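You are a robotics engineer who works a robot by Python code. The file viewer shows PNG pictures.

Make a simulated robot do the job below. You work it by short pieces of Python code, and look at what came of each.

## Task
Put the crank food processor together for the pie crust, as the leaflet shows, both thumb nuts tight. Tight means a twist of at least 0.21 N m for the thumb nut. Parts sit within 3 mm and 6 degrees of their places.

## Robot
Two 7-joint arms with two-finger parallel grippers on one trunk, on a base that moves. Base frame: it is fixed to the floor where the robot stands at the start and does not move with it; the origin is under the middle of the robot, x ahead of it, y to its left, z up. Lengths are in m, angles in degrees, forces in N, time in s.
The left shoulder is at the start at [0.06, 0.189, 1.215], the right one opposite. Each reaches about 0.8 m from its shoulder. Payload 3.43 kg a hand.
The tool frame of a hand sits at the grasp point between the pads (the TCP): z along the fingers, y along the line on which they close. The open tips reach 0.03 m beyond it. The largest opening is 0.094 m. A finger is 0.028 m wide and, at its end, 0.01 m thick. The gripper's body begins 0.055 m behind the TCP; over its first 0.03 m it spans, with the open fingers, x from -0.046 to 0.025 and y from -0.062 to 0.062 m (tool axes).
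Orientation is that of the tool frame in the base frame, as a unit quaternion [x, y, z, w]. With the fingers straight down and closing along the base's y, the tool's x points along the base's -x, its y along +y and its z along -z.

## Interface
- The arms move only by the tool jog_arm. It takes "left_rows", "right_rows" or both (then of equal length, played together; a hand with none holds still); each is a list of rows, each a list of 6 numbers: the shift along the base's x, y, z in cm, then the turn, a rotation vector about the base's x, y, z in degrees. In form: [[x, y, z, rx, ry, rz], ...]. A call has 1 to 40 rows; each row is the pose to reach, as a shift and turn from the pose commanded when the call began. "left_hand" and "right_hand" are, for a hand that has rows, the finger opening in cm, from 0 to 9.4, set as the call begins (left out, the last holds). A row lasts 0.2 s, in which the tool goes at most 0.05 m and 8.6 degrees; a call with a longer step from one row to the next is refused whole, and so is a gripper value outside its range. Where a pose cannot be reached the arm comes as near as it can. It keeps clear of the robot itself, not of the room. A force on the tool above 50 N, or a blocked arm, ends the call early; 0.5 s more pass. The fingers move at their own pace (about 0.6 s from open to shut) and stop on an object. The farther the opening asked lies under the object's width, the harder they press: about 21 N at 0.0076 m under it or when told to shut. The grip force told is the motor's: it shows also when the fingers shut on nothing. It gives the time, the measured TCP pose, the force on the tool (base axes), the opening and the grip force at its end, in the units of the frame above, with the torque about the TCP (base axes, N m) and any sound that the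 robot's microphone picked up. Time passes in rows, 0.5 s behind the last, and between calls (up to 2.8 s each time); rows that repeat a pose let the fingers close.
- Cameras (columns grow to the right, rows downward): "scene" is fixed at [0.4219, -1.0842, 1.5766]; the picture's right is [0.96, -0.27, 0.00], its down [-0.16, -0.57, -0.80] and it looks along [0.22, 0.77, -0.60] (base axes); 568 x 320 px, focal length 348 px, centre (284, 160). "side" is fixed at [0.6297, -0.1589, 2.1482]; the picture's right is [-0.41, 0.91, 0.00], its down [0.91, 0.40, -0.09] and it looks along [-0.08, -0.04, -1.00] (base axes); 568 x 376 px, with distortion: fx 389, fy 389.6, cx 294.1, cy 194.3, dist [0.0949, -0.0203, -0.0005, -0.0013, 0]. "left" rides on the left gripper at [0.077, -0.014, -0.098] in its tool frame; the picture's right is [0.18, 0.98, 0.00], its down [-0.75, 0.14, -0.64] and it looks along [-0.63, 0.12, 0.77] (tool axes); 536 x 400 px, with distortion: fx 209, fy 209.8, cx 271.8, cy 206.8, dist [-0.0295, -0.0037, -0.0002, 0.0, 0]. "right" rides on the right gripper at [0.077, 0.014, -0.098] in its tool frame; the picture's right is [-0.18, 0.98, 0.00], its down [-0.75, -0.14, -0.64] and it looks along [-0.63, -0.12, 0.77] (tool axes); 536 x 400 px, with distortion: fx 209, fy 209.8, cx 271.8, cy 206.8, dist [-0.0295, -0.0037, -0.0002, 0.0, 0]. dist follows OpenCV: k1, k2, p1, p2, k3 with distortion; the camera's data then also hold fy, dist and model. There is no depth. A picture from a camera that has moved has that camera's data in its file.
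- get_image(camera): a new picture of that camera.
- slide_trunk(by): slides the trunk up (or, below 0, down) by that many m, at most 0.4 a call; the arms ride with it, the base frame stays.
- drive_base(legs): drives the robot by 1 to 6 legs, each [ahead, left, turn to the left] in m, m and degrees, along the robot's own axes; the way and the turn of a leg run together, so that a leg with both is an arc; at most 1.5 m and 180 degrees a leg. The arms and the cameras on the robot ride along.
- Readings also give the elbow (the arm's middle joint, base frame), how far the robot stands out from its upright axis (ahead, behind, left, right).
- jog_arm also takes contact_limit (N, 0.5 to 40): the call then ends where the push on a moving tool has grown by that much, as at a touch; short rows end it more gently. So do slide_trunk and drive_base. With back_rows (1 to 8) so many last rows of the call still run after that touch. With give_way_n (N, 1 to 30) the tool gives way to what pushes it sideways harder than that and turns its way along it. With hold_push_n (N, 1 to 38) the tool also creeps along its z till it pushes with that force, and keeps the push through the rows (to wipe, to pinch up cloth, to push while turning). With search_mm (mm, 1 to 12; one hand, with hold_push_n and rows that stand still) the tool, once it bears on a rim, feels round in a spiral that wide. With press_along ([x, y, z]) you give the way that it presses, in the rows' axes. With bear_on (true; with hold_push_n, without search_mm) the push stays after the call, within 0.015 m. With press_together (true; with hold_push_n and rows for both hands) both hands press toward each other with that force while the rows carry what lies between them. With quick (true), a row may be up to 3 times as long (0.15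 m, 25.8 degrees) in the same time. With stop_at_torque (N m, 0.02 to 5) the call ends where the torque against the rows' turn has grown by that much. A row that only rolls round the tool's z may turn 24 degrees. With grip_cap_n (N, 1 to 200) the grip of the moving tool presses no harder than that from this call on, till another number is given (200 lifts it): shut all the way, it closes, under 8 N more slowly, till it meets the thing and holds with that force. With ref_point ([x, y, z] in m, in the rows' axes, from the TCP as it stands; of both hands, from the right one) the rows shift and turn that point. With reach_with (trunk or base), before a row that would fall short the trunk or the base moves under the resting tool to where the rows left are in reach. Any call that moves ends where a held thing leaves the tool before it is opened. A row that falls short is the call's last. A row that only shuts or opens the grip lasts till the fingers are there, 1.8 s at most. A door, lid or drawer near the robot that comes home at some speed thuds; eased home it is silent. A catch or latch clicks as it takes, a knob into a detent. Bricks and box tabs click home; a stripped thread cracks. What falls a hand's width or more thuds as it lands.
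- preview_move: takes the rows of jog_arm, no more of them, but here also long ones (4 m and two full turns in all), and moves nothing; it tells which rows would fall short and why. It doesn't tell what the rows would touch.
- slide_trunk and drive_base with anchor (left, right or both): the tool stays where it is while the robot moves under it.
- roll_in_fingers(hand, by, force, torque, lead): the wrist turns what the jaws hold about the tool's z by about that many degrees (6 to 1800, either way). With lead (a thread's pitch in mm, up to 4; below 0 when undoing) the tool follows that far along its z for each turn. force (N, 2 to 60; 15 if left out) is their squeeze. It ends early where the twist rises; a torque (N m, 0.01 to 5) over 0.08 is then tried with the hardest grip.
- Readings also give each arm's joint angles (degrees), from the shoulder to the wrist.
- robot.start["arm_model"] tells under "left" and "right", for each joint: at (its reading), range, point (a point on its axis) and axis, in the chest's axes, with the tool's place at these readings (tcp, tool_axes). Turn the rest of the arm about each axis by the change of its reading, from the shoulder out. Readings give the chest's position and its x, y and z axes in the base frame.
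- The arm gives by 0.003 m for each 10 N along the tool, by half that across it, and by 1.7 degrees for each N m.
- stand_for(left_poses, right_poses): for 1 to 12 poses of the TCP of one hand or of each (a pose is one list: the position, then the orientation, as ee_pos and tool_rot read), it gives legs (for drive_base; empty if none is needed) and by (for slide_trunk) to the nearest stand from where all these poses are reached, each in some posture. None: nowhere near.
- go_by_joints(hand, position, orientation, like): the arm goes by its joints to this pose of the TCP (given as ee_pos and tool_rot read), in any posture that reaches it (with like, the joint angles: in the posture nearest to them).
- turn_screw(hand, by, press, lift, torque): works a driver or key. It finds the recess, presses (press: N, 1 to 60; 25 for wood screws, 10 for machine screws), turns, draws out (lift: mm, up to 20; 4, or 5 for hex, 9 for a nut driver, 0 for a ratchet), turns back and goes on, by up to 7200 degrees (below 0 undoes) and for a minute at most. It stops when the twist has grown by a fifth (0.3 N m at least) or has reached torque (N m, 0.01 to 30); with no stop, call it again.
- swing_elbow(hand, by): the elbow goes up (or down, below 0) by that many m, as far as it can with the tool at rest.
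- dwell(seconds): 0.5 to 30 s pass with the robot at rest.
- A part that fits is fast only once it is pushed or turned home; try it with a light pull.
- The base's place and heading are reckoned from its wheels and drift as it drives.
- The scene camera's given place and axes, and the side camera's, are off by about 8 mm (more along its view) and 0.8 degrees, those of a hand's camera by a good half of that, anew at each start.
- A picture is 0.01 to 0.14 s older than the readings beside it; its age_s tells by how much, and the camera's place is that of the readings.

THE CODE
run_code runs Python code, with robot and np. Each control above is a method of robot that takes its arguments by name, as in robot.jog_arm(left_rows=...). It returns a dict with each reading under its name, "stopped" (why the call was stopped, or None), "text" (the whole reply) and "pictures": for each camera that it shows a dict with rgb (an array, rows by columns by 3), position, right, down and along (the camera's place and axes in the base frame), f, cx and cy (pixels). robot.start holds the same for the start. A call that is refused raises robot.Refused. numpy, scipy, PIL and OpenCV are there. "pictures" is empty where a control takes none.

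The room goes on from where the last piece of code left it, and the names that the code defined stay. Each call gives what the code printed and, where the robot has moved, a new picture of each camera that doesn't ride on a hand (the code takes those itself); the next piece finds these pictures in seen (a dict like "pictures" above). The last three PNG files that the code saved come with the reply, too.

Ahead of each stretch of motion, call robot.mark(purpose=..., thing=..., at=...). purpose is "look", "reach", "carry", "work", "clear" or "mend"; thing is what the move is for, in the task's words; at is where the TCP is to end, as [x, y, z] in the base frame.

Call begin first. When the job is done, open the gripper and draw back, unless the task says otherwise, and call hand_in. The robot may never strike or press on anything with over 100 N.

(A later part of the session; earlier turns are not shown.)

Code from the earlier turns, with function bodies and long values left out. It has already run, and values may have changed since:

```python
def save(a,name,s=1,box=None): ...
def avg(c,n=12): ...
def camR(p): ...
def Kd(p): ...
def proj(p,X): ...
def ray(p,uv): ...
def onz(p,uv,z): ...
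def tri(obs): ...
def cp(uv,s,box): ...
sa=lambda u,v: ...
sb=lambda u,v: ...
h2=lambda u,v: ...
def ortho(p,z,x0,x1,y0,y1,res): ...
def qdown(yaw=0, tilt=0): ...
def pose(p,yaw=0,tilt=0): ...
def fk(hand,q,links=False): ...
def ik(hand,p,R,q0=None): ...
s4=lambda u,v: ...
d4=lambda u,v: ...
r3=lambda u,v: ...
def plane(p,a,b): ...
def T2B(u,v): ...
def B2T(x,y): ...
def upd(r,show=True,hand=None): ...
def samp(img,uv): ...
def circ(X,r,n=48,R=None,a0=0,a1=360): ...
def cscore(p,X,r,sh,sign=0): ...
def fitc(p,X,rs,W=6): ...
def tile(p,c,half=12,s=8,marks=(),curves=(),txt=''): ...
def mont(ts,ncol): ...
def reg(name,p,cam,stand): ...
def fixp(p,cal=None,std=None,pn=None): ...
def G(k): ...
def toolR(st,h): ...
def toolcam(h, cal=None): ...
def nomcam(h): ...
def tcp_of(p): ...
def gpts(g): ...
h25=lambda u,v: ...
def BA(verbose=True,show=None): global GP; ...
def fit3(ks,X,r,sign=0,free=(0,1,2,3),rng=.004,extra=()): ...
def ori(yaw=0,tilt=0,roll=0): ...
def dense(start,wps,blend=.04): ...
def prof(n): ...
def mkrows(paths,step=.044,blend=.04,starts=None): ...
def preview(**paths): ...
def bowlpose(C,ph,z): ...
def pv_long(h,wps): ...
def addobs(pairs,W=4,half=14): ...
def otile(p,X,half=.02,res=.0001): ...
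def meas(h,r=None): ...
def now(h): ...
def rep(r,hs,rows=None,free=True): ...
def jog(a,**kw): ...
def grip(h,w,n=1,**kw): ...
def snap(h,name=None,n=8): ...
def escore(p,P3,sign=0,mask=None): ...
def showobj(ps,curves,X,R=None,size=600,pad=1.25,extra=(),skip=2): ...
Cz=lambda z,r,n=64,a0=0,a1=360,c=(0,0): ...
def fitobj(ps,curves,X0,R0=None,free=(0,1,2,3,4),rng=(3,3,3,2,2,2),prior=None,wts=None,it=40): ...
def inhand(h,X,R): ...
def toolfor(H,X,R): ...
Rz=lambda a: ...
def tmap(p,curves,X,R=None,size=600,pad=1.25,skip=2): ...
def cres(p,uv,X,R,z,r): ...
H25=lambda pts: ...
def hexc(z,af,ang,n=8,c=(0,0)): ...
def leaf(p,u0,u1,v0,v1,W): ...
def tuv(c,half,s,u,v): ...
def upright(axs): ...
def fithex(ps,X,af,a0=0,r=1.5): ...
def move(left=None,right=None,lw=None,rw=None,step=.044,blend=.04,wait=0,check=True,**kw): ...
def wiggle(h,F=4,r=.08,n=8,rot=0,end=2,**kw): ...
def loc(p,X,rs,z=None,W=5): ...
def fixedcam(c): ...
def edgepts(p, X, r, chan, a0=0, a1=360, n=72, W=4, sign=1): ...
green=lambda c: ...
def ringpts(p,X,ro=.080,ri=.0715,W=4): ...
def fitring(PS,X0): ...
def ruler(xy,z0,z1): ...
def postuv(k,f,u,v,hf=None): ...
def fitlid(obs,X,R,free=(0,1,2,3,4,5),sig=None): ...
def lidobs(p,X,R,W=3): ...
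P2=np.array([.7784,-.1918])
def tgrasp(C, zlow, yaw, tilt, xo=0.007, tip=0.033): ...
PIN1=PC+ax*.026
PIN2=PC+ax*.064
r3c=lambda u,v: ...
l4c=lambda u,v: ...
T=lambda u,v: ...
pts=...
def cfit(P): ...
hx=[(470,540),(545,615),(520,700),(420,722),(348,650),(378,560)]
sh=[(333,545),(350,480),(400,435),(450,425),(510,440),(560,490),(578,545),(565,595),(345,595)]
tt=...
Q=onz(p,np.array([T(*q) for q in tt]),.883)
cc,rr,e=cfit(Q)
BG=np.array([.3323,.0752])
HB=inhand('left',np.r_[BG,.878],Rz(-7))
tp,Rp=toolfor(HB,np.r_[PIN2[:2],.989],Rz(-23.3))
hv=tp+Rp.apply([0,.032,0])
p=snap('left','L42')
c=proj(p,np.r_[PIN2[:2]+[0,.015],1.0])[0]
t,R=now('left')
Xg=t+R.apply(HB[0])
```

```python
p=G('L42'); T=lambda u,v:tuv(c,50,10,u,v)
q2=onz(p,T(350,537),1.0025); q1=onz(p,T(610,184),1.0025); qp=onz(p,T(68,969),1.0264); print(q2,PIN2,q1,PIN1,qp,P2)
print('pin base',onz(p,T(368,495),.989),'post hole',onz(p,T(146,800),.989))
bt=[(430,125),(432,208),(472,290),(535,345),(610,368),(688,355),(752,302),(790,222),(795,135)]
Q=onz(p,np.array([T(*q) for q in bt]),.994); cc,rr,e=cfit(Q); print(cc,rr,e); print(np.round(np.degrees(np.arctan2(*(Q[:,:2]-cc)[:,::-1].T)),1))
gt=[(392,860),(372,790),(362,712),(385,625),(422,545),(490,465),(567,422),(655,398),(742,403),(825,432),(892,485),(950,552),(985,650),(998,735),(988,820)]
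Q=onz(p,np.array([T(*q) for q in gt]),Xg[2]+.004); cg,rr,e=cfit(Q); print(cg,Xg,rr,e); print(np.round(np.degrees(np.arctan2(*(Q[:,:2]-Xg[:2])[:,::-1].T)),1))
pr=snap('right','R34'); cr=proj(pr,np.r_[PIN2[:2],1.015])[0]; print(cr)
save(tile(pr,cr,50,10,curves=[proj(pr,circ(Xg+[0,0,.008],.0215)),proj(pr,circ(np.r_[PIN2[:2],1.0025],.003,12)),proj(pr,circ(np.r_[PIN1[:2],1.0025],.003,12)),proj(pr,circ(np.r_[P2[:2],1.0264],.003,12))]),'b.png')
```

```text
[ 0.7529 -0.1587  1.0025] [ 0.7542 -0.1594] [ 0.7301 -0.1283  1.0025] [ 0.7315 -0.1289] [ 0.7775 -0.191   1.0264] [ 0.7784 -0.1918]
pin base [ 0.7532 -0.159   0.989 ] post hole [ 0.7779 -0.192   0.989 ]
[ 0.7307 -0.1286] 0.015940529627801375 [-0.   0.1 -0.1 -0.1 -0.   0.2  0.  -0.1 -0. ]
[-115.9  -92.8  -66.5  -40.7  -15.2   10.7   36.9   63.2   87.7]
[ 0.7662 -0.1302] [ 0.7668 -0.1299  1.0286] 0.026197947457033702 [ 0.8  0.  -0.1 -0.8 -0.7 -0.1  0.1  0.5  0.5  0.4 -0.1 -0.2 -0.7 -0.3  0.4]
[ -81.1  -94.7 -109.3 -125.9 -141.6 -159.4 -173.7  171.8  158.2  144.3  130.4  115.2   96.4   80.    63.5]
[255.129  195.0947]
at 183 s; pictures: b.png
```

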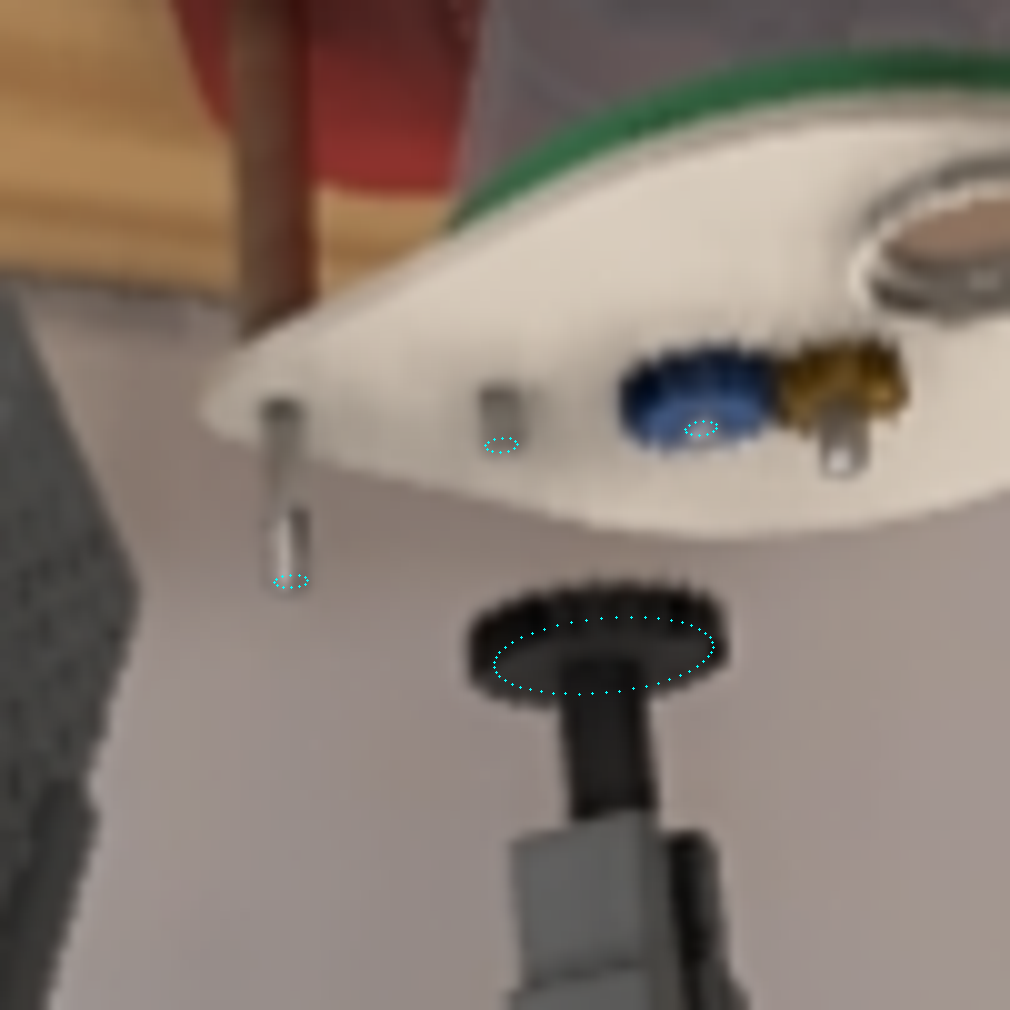

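```python
t,R=now('left'); xy=t[:2]+np.array([-.0136,-.0287]); Rp=ori(-24,0)
robot.mark(purpose='carry',thing='black gear',at=[float(xy[0]),float(xy[1]),1.063])
move(left=[((xy[0],xy[1],1.094),Rp),((xy[0],xy[1],1.081),Rp)],step=.02,blend=.01)
r=move(left=[((xy[0],xy[1],1.0615),Rp)],step=.005,contact_limit=4)
p=snap('left','L43'); pr=snap('right','R35')
t,R=now('left'); Xg=t+R.apply(HB[0]); print(Xg)
save(mont([tile(p,proj(p,Xg)[0],50,7),tile(pr,cr,50,7)],2),'b.png')
```

```text
left tcp [ 0.753  -0.1588  1.0809] inn [ 0.7 -0.7 -0.2] rd-cam [0.1 0.6 1.2] yaw -23.9 z [ 0.002  0.    -1.   ] F [0.3, -0.1, -0.3] T [0.01, 0.02, 0.01] w 0.0109 g 21.0 q [-27.2, 73.7, 10.5, 45.7, -0.2, 49.7, -6.7]
left tcp [ 0.7528 -0.159   1.0656] inn None rd-cam [-0.2 -3.1  0.2] yaw -24.2 z [ 0.005  0.005 -1.   ] F [1.2, 0.7, 0.6] T [0.03, -0.08, -0.01] w 0.0109 g 21.0 q [-27.2, 76.3, 10.2, 44.0, -0.3, 49.1, -7.1]
STOPPED: stopped in row 5 (left hand): the force on the tool changed by as much as was asked; the commanded pose now lies on the row's line, as far along as the tool got
[ 0.7535 -0.1583  0.9913]
at 186 s; pictures: scene, side, b.png
```

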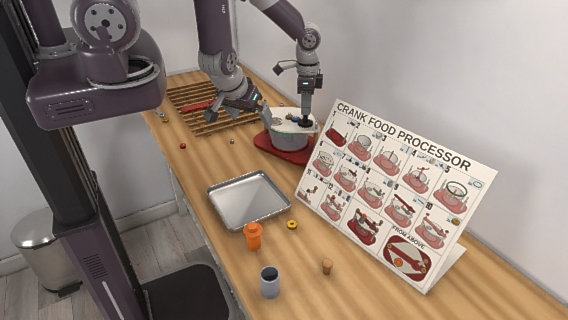

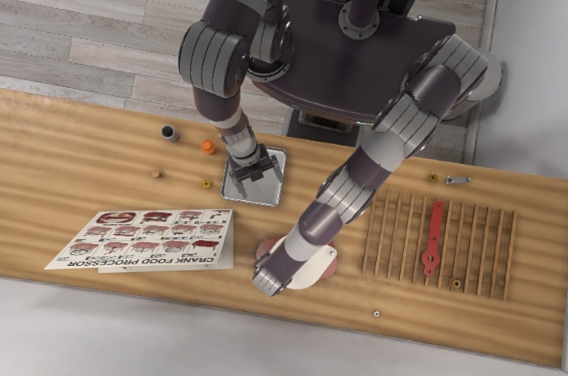

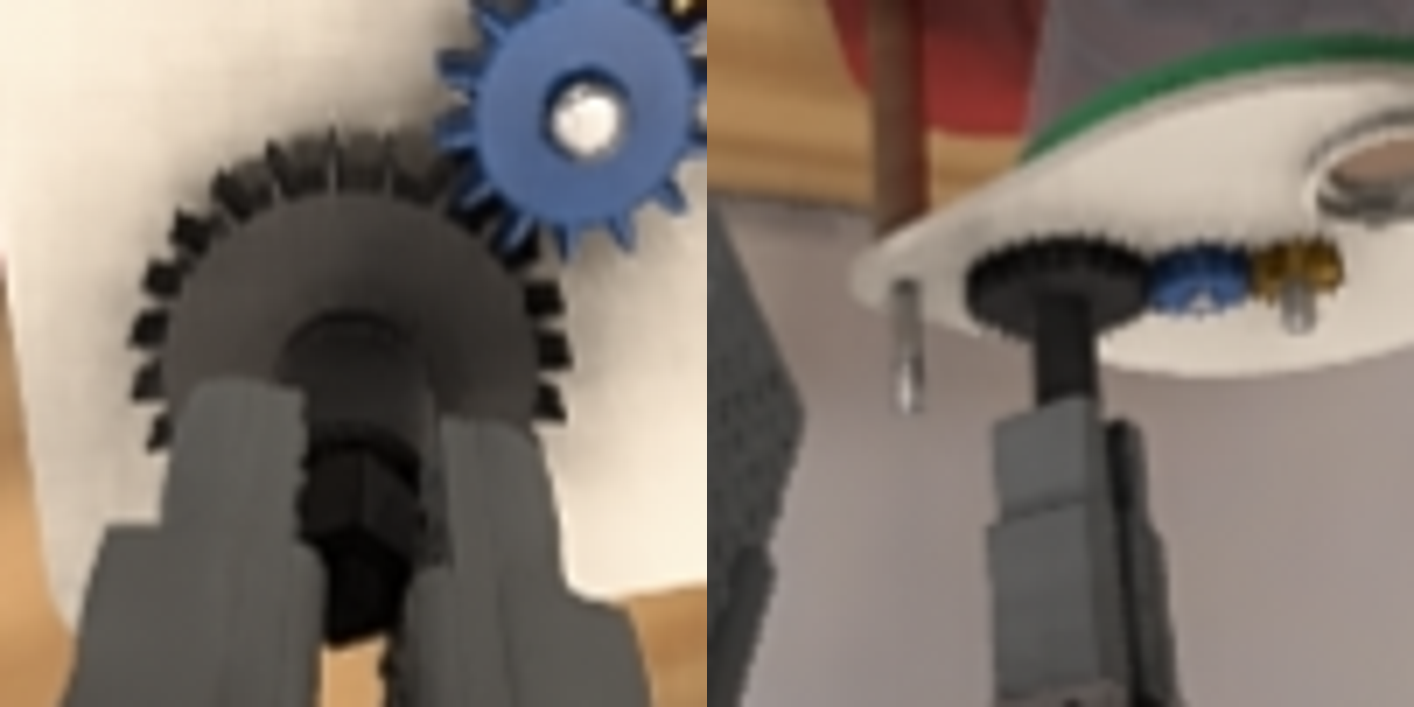

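```python
t,R=now('left')
robot.mark(purpose='clear',thing='black gear',at=[float(t[0]),float(t[1]),1.10])
move(left=[((t[0],t[1],1.10),R)],lw=3.0,wait=1,step=.025)
p=snap('left','L44'); pr=snap('right','R36')
Xg=np.r_[t[:2]+[.0005,.0002],.989]
cv=[Cz(.008,.0215),Cz(0.039,.0085)]+hexc(.0545,.0112,-23.3)
save(mont([tile(p,proj(p,Xg+[0,0,.02])[0],50,7,curves=[proj(p,q+Xg) for q in cv]),tile(pr,cr,50,7,curves=[proj(pr,q+Xg) for q in cv])],2),'b.png')
SPA=np.array([.5266,-.0299,.8845]); SPB=np.array([.7709,.1892,.8845])
for tl in(8,12,16,20):
    g=tgrasp(SPB,.8805,20,tl); print(tl,g[0]); pv_long('left',[((.74,-.05,1.10),ori(-10,tl/2)),((g[0][0]-.01,g[0][1]-.02,1.0),g[1]),(g[0]+[0,0,.04],g[1]),g])
for yw in(0,30):
    g=tgrasp(SPA,.879,yw,0); pv_long('right',[((.53,-.1,1.05),ori(yw,5)),(g[0]+[0,0,.04],g[1]),g,(g[0]+[0,0,.1],g[1]),((.65,-.12,1.11),ori(-20,0)),((.783,-.197,1.09),ori(-45,0)),((.783,-.197,1.024),ori(-45,0))])
```

```text
left tcp [ 0.7528 -0.1588  1.0995] inn [ 0.   0.3 -1.1] rd-cam [-1.7 -0.9  0.3] yaw -24.2 z [ 0.005  0.005 -1.   ] F [0.1, -0.4, -0.6] T [-0.04, -0.02, -0.02] w 0.0299 g 0.2 q [-27.1, 70.5, 11.0, 47.8, -0.3, 50.3, -7.2]
8 [0.7735 0.1901 0.9151]
left 23 left hand would fall short: row 21, 22, 23 (row 21: the arm is stretched; short by 0.01 m and 0.0 degrees; the last pose is in reach with the trunk moved by -0.1 m; with reach_with the robot looks for a place from which the rows are in reach)
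12 [0.7714 0.1894 0.9157]
left 23 left hand would fall short: row 22, 23 (row 22: the arm is stretched; short by 0.005 m and 0.0 degrees; the last pose is in reach with the trunk moved by -0.15 m; with reach_with the robot looks for a place from which the rows are in reach)
16 [0.7692 0.1886 0.9161]
left 23 every row is in reach
20 [0.767  0.1878 0.9163]
left 22 every row is in reach
right 40 right hand would fall short: row 10, 12, 13, 14, 15, 16, 17, 18, 19, 20, 21, 22, 23, 24, 25, 26, 27, 28, 29, 30, 31, 32, 33, 34, 35, 36, 37, 38, 39, 40 (row 10: the arm would meet the other arm; short by 0.008 m and 2.0 degrees; no clear posture reaches the last pose from here; it does with the base 0.071 m ahead and 0.071 to the left; it does with the tool turned by [30.0, 0.0, 0.0] degrees about the base axes; with reach_with the robot looks for a place from which the rows are in reach)
right 40 right hand would fall short: row 9, 21, 30, 31, 32, 33, 34, 35, 36, 37, 38, 39, 40 (row 9: the arm would meet the other arm; short by 0.009 m and 1.0 degrees; no clear posture reaches the last pose from here; it does with the base 0.071 m ahead and 0.071 to the left; it does with the tool turned by [30.0, 0.0, 0.0] degrees about the base axes; with reach_with the robot looks for a place from which the rows are in reach)
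at 187 s; pictures: scene, side, b.png
```

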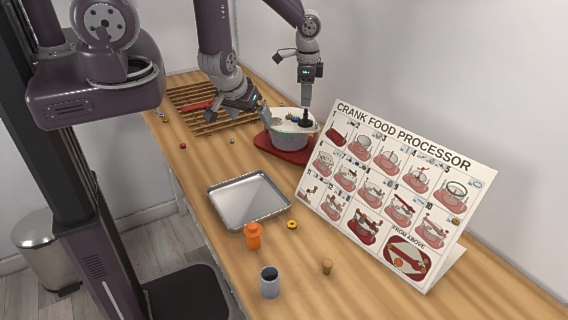

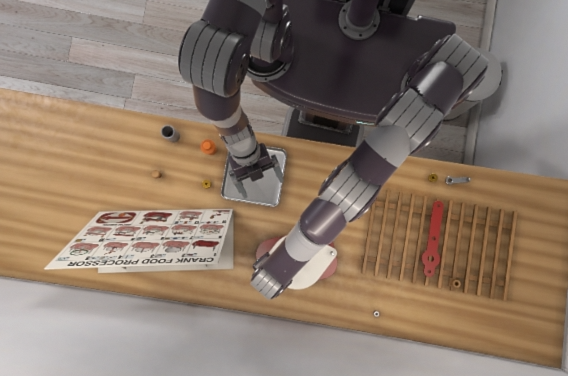

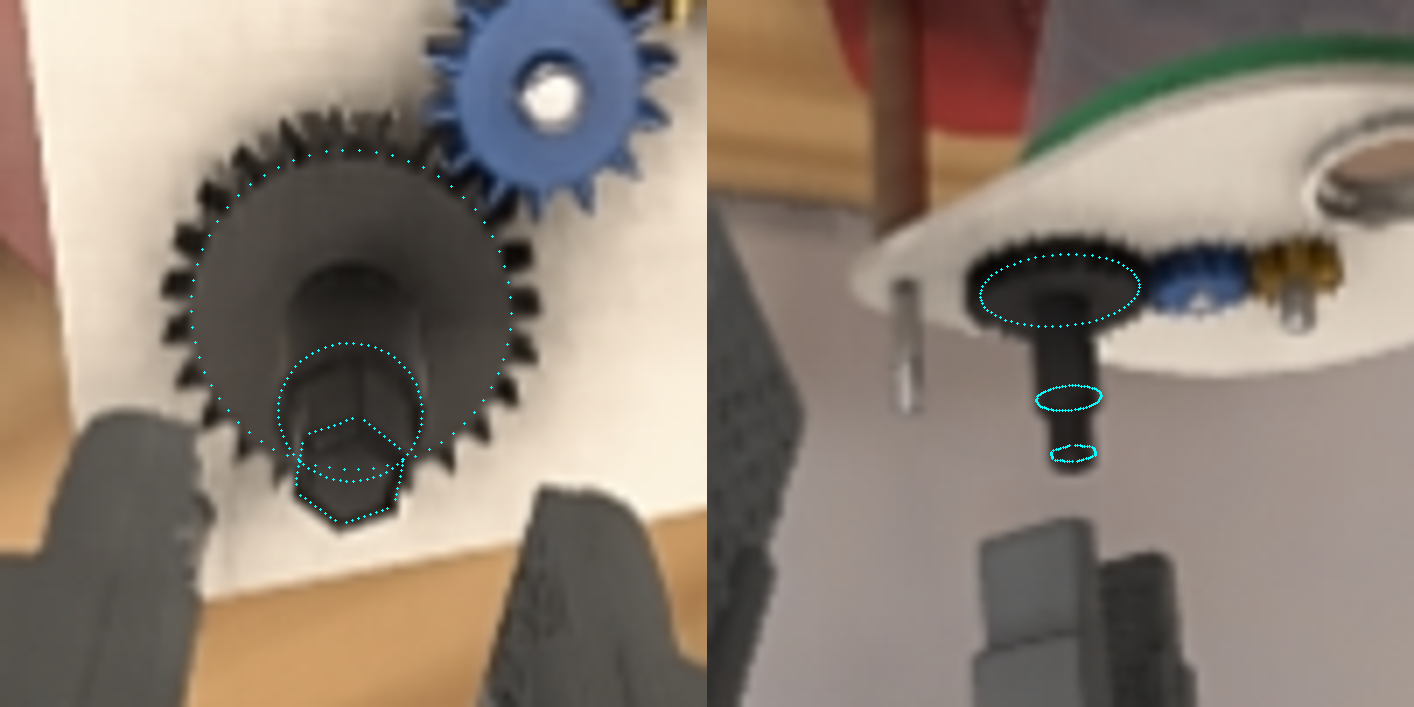

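```python
p=G('L44'); pr=G('R36'); pr2=snap('right','R36b',n=20)
c=proj(pr,np.r_[.74,-.142,1.005])[0]
g=lambda q:dict(q,rgb=255*(np.asarray(q['rgb'],float)/255)**.6)
save(mont([tile(g(pr2),c,36,19)],1),'a.png')
save(mont([tile(g(G('R34')),c,36,19)],1),'b.png')
print(c)
c2=proj(p,np.r_[.745,-.148,1.005])[0]; print(c2)
save(tile(g(p),c2,55,12),'c.png')
```

```text
[266.6011 188.9965]
[278.2025 122.5242]
at 187 s; pictures: a.png, b.png, c.png
```

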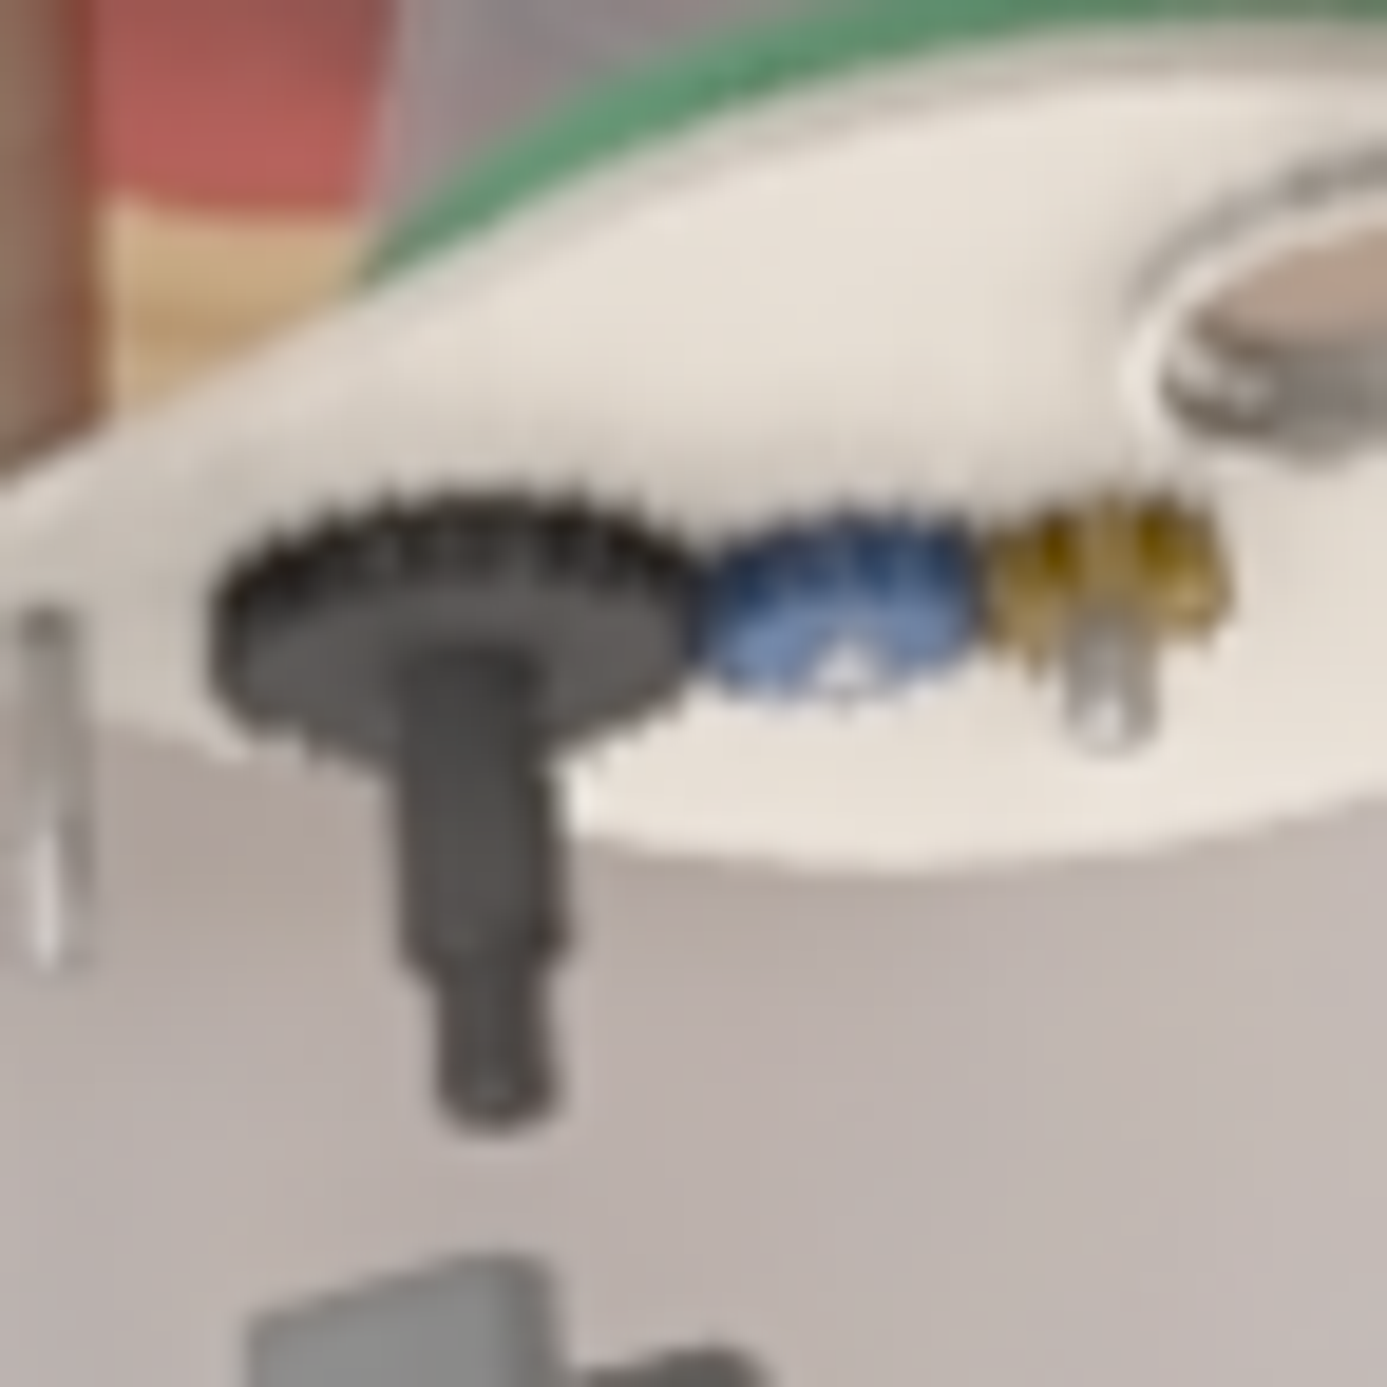

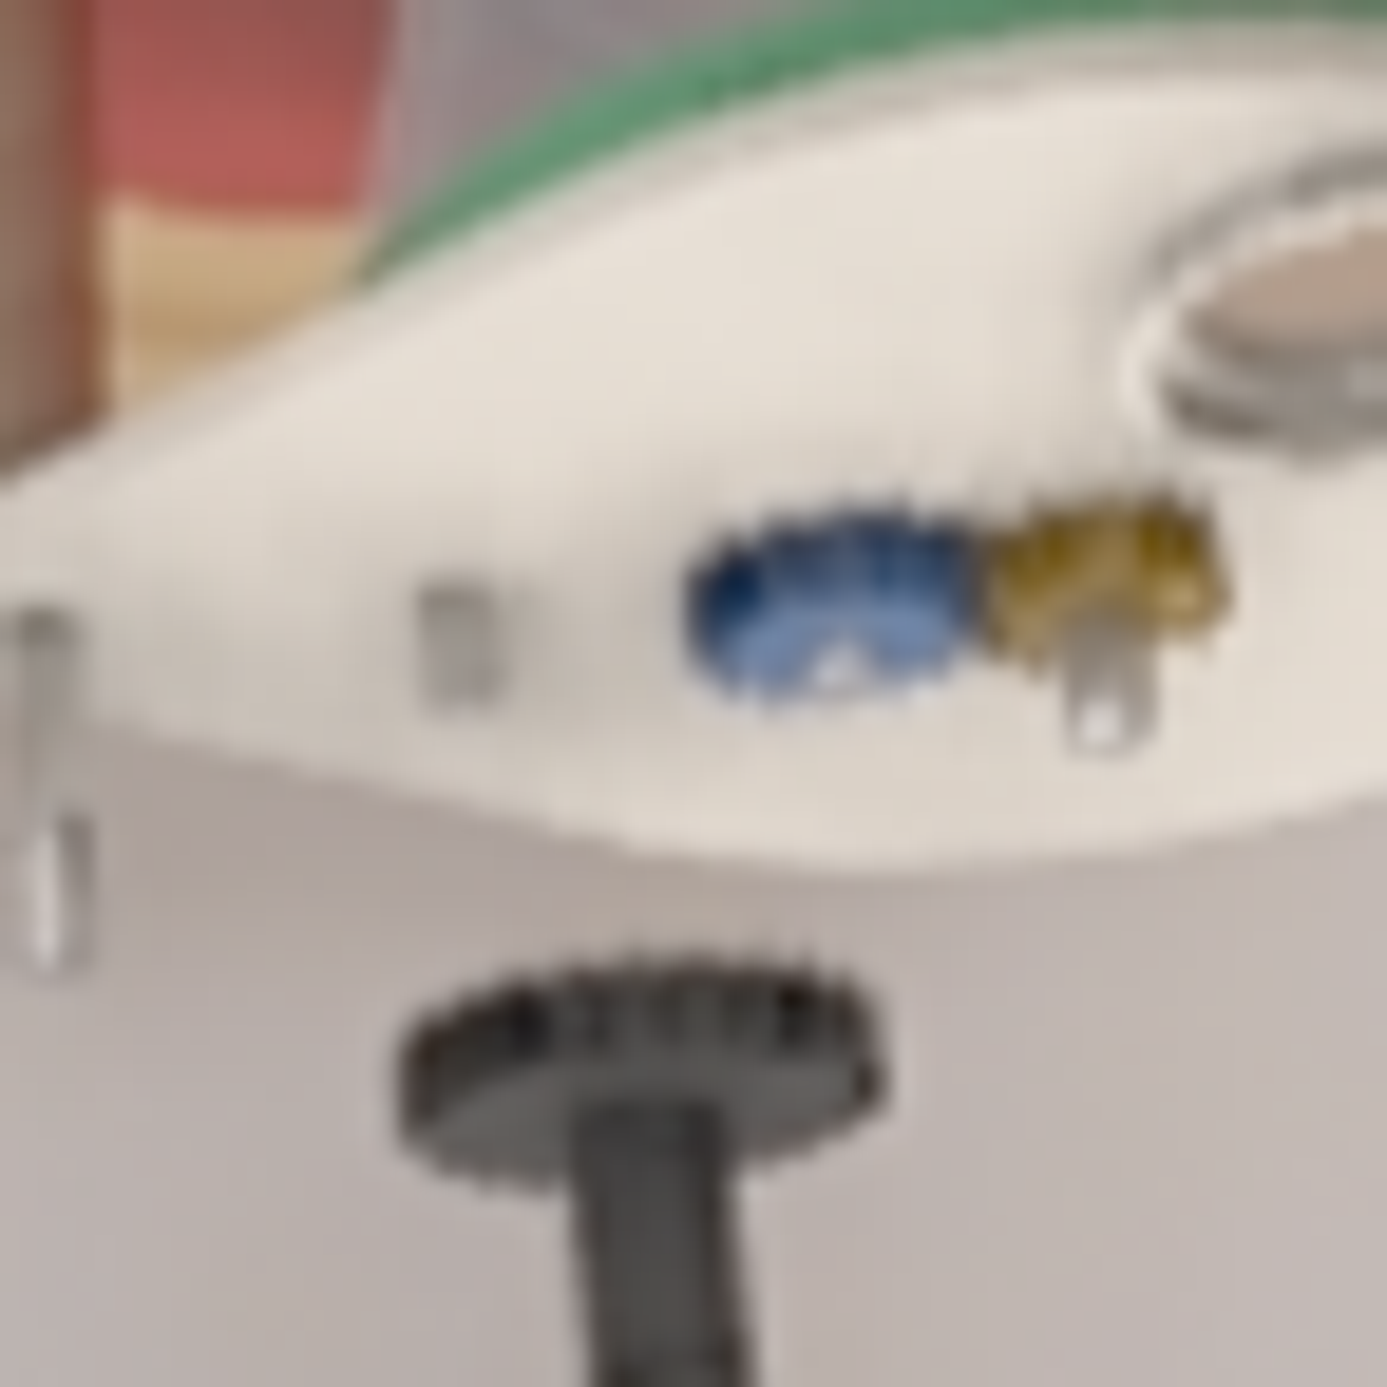

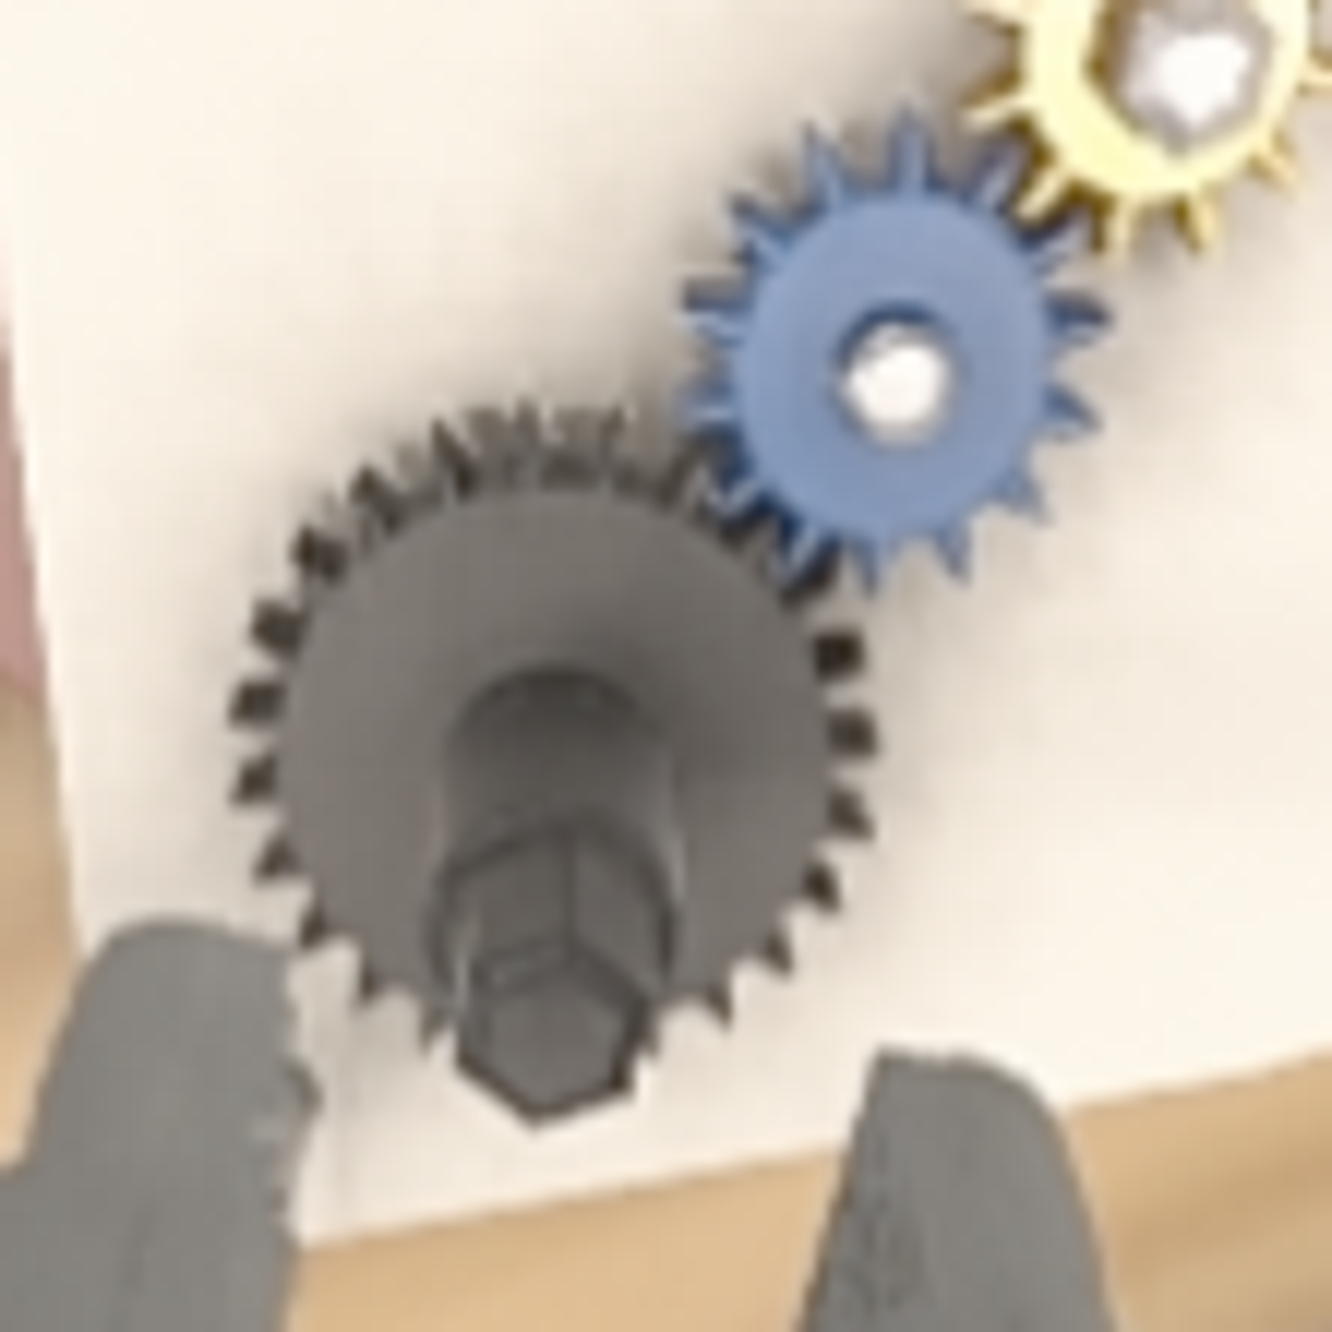

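```python
gB=tgrasp(SPB,.8805,20,16); gA=tgrasp(SPA,.879,10,0); print(gB[0],gA[0])
Lp=[((.74,-.03,1.10),ori(-10,8)),((gB[0][0]-.01,gB[0][1]-.03,1.02),gB[1]),(gB[0]+[-.003,-.001,.04],gB[1])]
Rp_=[((.535,-.17,1.09),ori(30,15)),((.53,-.06,1.02),ori(12,2)),(gA[0]+[0,0,.04],gA[1])]
r=preview(left=Lp,right=Rp_)
```

```text
[0.7692 0.1886 0.9161] [ 0.5335 -0.0287  0.912 ]
right hand would fall short: row 8, 9, 10, 11, 12 (row 8: the arm can't take that pose from this posture; short by 0.009 m and 1.0 degrees; no clear posture reaches the last pose from here; it does with the base -0.071 m ahead and 0.071 to the left; it does with the tool turned by [-3.0, 15.0, 0.0] degrees about the base axes; with reach_with the robot looks for a place from which the rows are in reach)
at 187 s; pictures: scene, side
```

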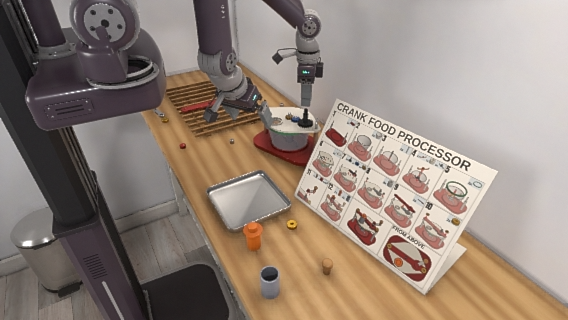

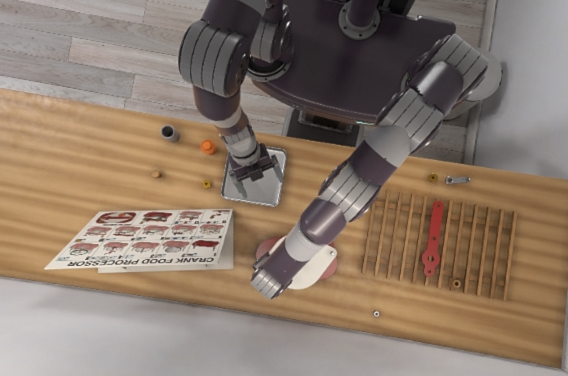

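```python
am=robot.start['arm_model']; print(type(am)); 
for h in('left','right'):
    print(h); 
    for k,v in am[h].items(): print(k,v)
for yw,tl in((10,0),(35,0),(55,0),(35,10),(10,10)):
    gA=tgrasp(SPA,.879,yw,tl)
    Rp_=[((.535,-.17,1.09),ori(40,15)),((.53,-.06,1.02),gA[1]),(gA[0]+[0,0,.04],gA[1])]
    print(yw,tl); r=preview(left=Lp,right=Rp_)
```

```text
<class 'dict'>
left
at [-30.59, 8.24, 6.3, 111.37, 0.03, 54.08, 30.56]
range [[-129.0, 129.0], [-18.0, 155.0], [-26.0, 95.0], [2.0, 147.0], [-164.0, 164.0], [-115.0, 55.0], [-172.0, 172.0]]
point [[0.0592, 0.1895, -0.0997], [0.0592, 0.1895, 0.0003], [0.0786, 0.1781, 0.1575], [0.1417, 0.1408, 0.3025], [0.2196, 0.0947, 0.2799], [0.3479, 0.0188, 0.1722], [0.348, 0.0188, 0.1022]]
axis [[-0.0007, 0.0006, 1.0], [0.5089, 0.8608, -0.0001], [0.5089, 0.8608, -0.0001], [0.5089, 0.8608, -0.0001], [-0.6976, 0.4126, 0.5858], [0.5087, 0.8609, -0.0005], [-0.0007, 0.001, 1.0]]
slides [False, False, False, False, False, False, False]
tcp [0.3481, 0.0186, -0.0328]
tool_axes [[-1.0, 0.0002, -0.0007], [0.0002, 1.0, -0.001], [0.0007, -0.001, -1.0]]
right
at [19.58, -4.08, 2.84, 126.23, -0.01, 55.0, -19.57]
range [[-129.0, 129.0], [-18.0, 155.0], [-26.0, 95.0], [2.0, 147.0], [-164.0, 164.0], [-115.0, 55.0], [-172.0, 172.0]]
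point [[0.0592, -0.1882, -0.0994], [0.0592, -0.1881, 0.0006], [0.0484, -0.1842, 0.1589], [0.0777, -0.1946, 0.3184], [0.1633, -0.225, 0.2973], [0.3053, -0.2756, 0.1919], [0.3054, -0.2756, 0.1219]]
axis [[0.0007, -0.0006, -1.0], [0.3351, 0.9422, -0.0003], [0.3351, 0.9422, -0.0003], [0.3351, 0.9422, -0.0003], [0.7723, -0.2748, -0.5727], [0.335, 0.9422, -0.0004], [0.0008, -0.0007, -1.0]]
slides [False, False, False, False, False, False, False]
tcp [0.3055, -0.2757, -0.0131]
tool_axes [[-1.0, 0.0, -0.0008], [0.0, 1.0, -0.0007], [0.0008, -0.0007, -1.0]]
10 0
every row is in reach
35 0
every row is in reach
55 0
every row is in reach
35 10
every row is in reach
10 10
every row is in reach
at 187 s; pictures: scene, side
```

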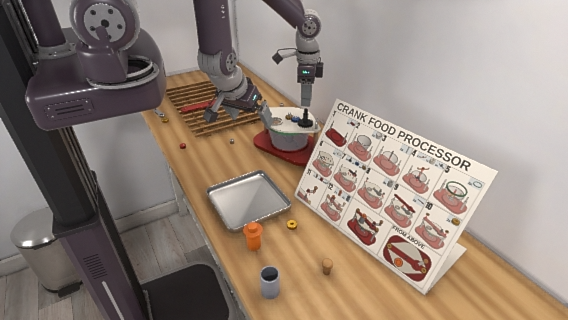

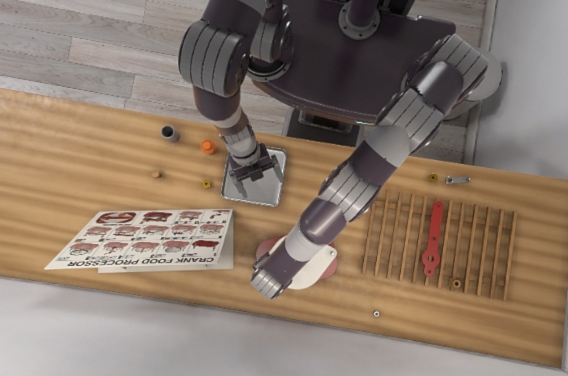

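```python
gA=tgrasp(SPA,.879,35,0)
Rp_=[((.535,-.17,1.09),ori(40,15)),((.53,-.06,1.02),gA[1]),(gA[0]+[0,0,.04],gA[1])]
robot.mark(purpose='reach',thing='steel spacers',at=[float(x) for x in gA[0]])
move(left=Lp,right=Rp_,lw=3.0,rw=3.0)
pl=snap('left','L45'); pr=snap('right','R37')
cl=proj(pl,SPB)[0]; cr=proj(pr,SPA)[0]; print(cl,cr)
cv=[Cz(.0065,.0075,24),Cz(.0065,.004,16),Cz(-.0065,.0075,24)]
save(mont([tile(pl,cl,25,14,curves=[proj(pl,q+SPB) for q in cv]),tile(pr,cr,25,14,curves=[proj(pr,q+SPA) for q in cv])],2),'b.png')
```

```text
left tcp [0.7665 0.1874 0.9562] inn [ 0.5 -0.4  0.3] rd-cam [-2.2 -1.4  0.5] yaw 20.0 z [ 0.259  0.093 -0.961] F [0.5, 0.6, -1.0] T [-0.01, 0.01, -0.02] w 0.0299 g 0.0 q [9.0, 85.0, 16.3, 37.8, 0.0, 24.8, 0.7]
right tcp [ 0.533  -0.0257  0.952 ] inn [1.7 0.6 0. ] rd-cam [-0.2  1.7  0.1] yaw 35.0 z [-0. -0. -1.] F [-0.4, 0.9, 0.1] T [-0.01, 0.01, -0.01] w 0.0303 g 0.0 q [-45.7, 55.6, 59.8, 36.1, -0.1, 28.3, 21.1]
[272.5192 126.8294] [273.5451 147.3595]
at 191 s; pictures: scene, side, b.png
```

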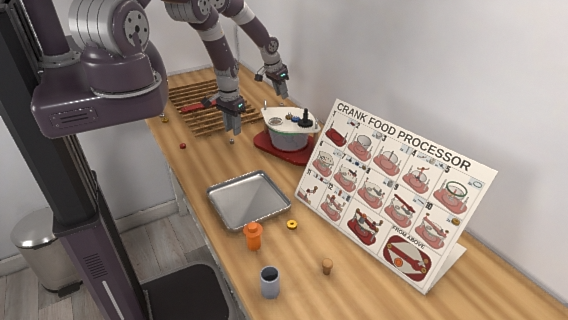

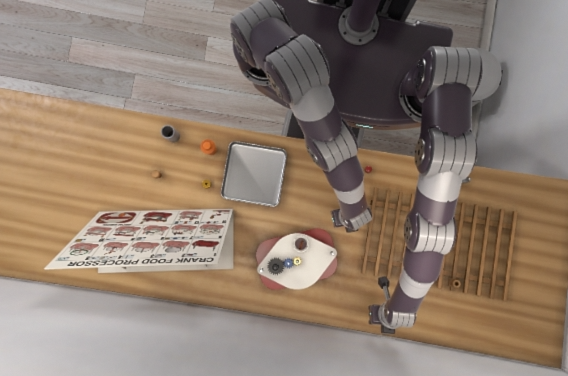

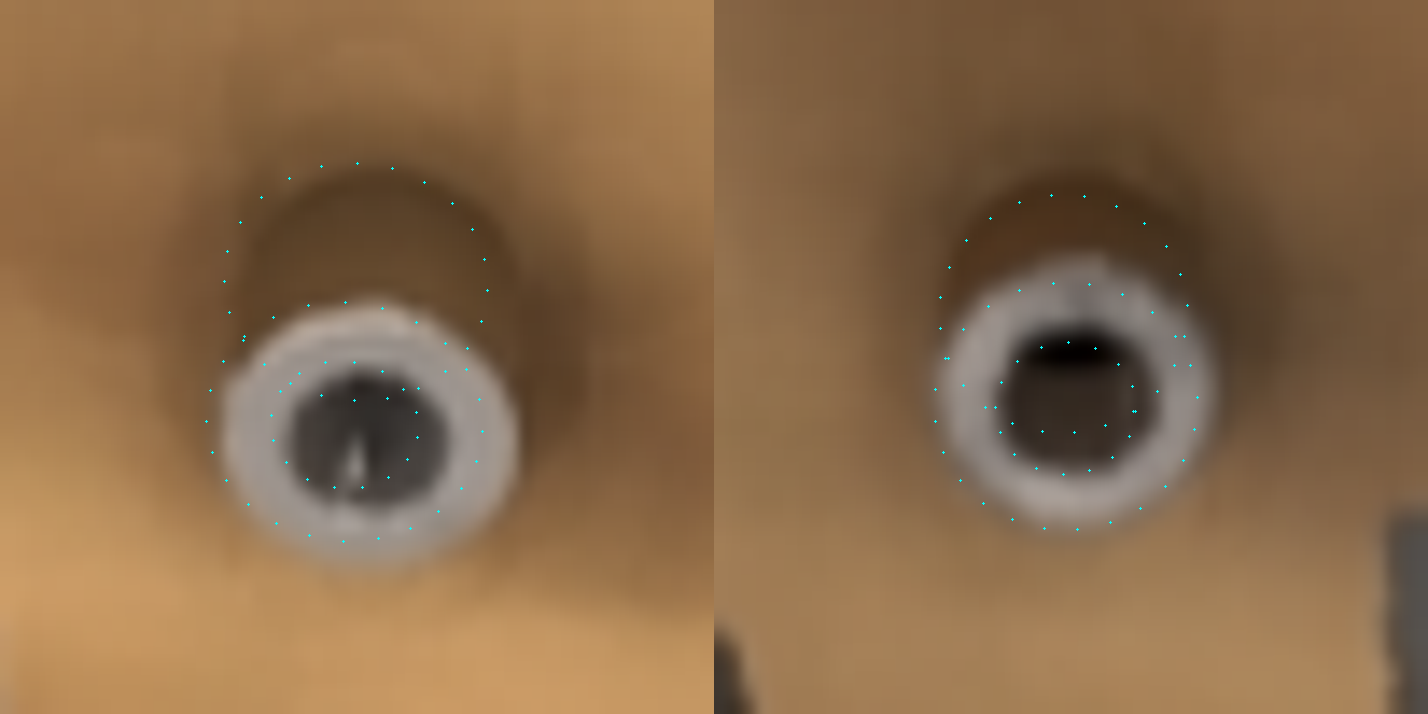

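```python
b_=onz(pl,tuv(cl,25,14,369,439),.891); a_=onz(pr,tuv(cr,25,14,363,400),.891); print(a_,b_)
SPA=np.r_[a_[:2],.8845]; SPB=np.r_[b_[:2],.8845]
gB=tgrasp(SPB,.8803,20,16); gA=tgrasp(SPA,.8798,35,0); print(gA[0],gB[0])
move(left=[(gB[0]+[0,0,.012],gB[1]),gB],right=[(gA[0]+[0,0,.012],gA[1]),gA],step=.018,blend=.01)
jog({'left_rows':[[0]*6],'right_rows':[[0]*6],'left_hand':0,'right_hand':0})
pl=snap('left','L46'); pr=snap('right','R38')
cl=proj(pl,SPB)[0]; cr=proj(pr,SPA)[0]; print(cl,cr)
cv=[Cz(.0065,.008,24),Cz(.0065,.0044,16),Cz(-.0065,.008,24)]
save(mont([tile(pl,cl,25,14,curves=[proj(pl,q+SPB) for q in cv]),tile(pr,cr,25,14,curves=[proj(pr,q+SPA) for q in cv])],2),'b.png')
```

```text
[ 0.5258 -0.0295  0.891 ] [0.7709 0.1908 0.891 ]
[ 0.5316 -0.0255  0.9128] [0.7693 0.1902 0.9159]
left tcp [0.7692 0.1906 0.9162] inn [-0.3  1.1  0.7] rd-cam [-0.2 -0.1  1.2] yaw 20.0 z [ 0.259  0.093 -0.961] F [0.2, 0.0, 0.1] T [0.0, -0.02, 0.0] w 0.0299 g 0.0 q [9.3, 99.7, 8.0, 27.1, 0.1, 29.1, 0.4]
right tcp [ 0.5316 -0.0252  0.9127] inn [ 0.2  0.8 -0.4] rd-cam [0.7 0.7 0.9] yaw 35.0 z [-0.  0. -1.] F [-0.6, -0.3, 0.0] T [-0.01, 0.0, 0.01] w 0.0303 g 0.0 q [-45.9, 65.7, 55.5, 31.3, -0.2, 27.3, 21.4]
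left tcp [0.7691 0.191  0.9163] inn [-0.2  1.   0.2] rd-cam [-0.1 -0.1  1.2] yaw 20.1 z [ 0.259  0.091 -0.962] F [0.17, 0.06, 0.03] T [0.01, -0.01, -0.03] w 0.015 g 20.6 q [9.3, 99.9, 7.8, 26.9, 0.3, 29.3, 0.2]
right tcp [ 0.5319 -0.0248  0.9123] inn [ 0.7  1.  -1. ] rd-cam [0.1 2.6 1.7] yaw 35.0 z [-0.001 -0.    -1.   ] F [0.34, 0.1, 0.11] T [-0.02, 0.03, 0.0] w 0.0152 g 20.8 q [-45.9, 65.8, 55.3, 31.2, -0.2, 27.5, 21.3]
[268.9911 158.9498] [273.4211 172.1369]
at 193 s; pictures: scene, side, b.png
```

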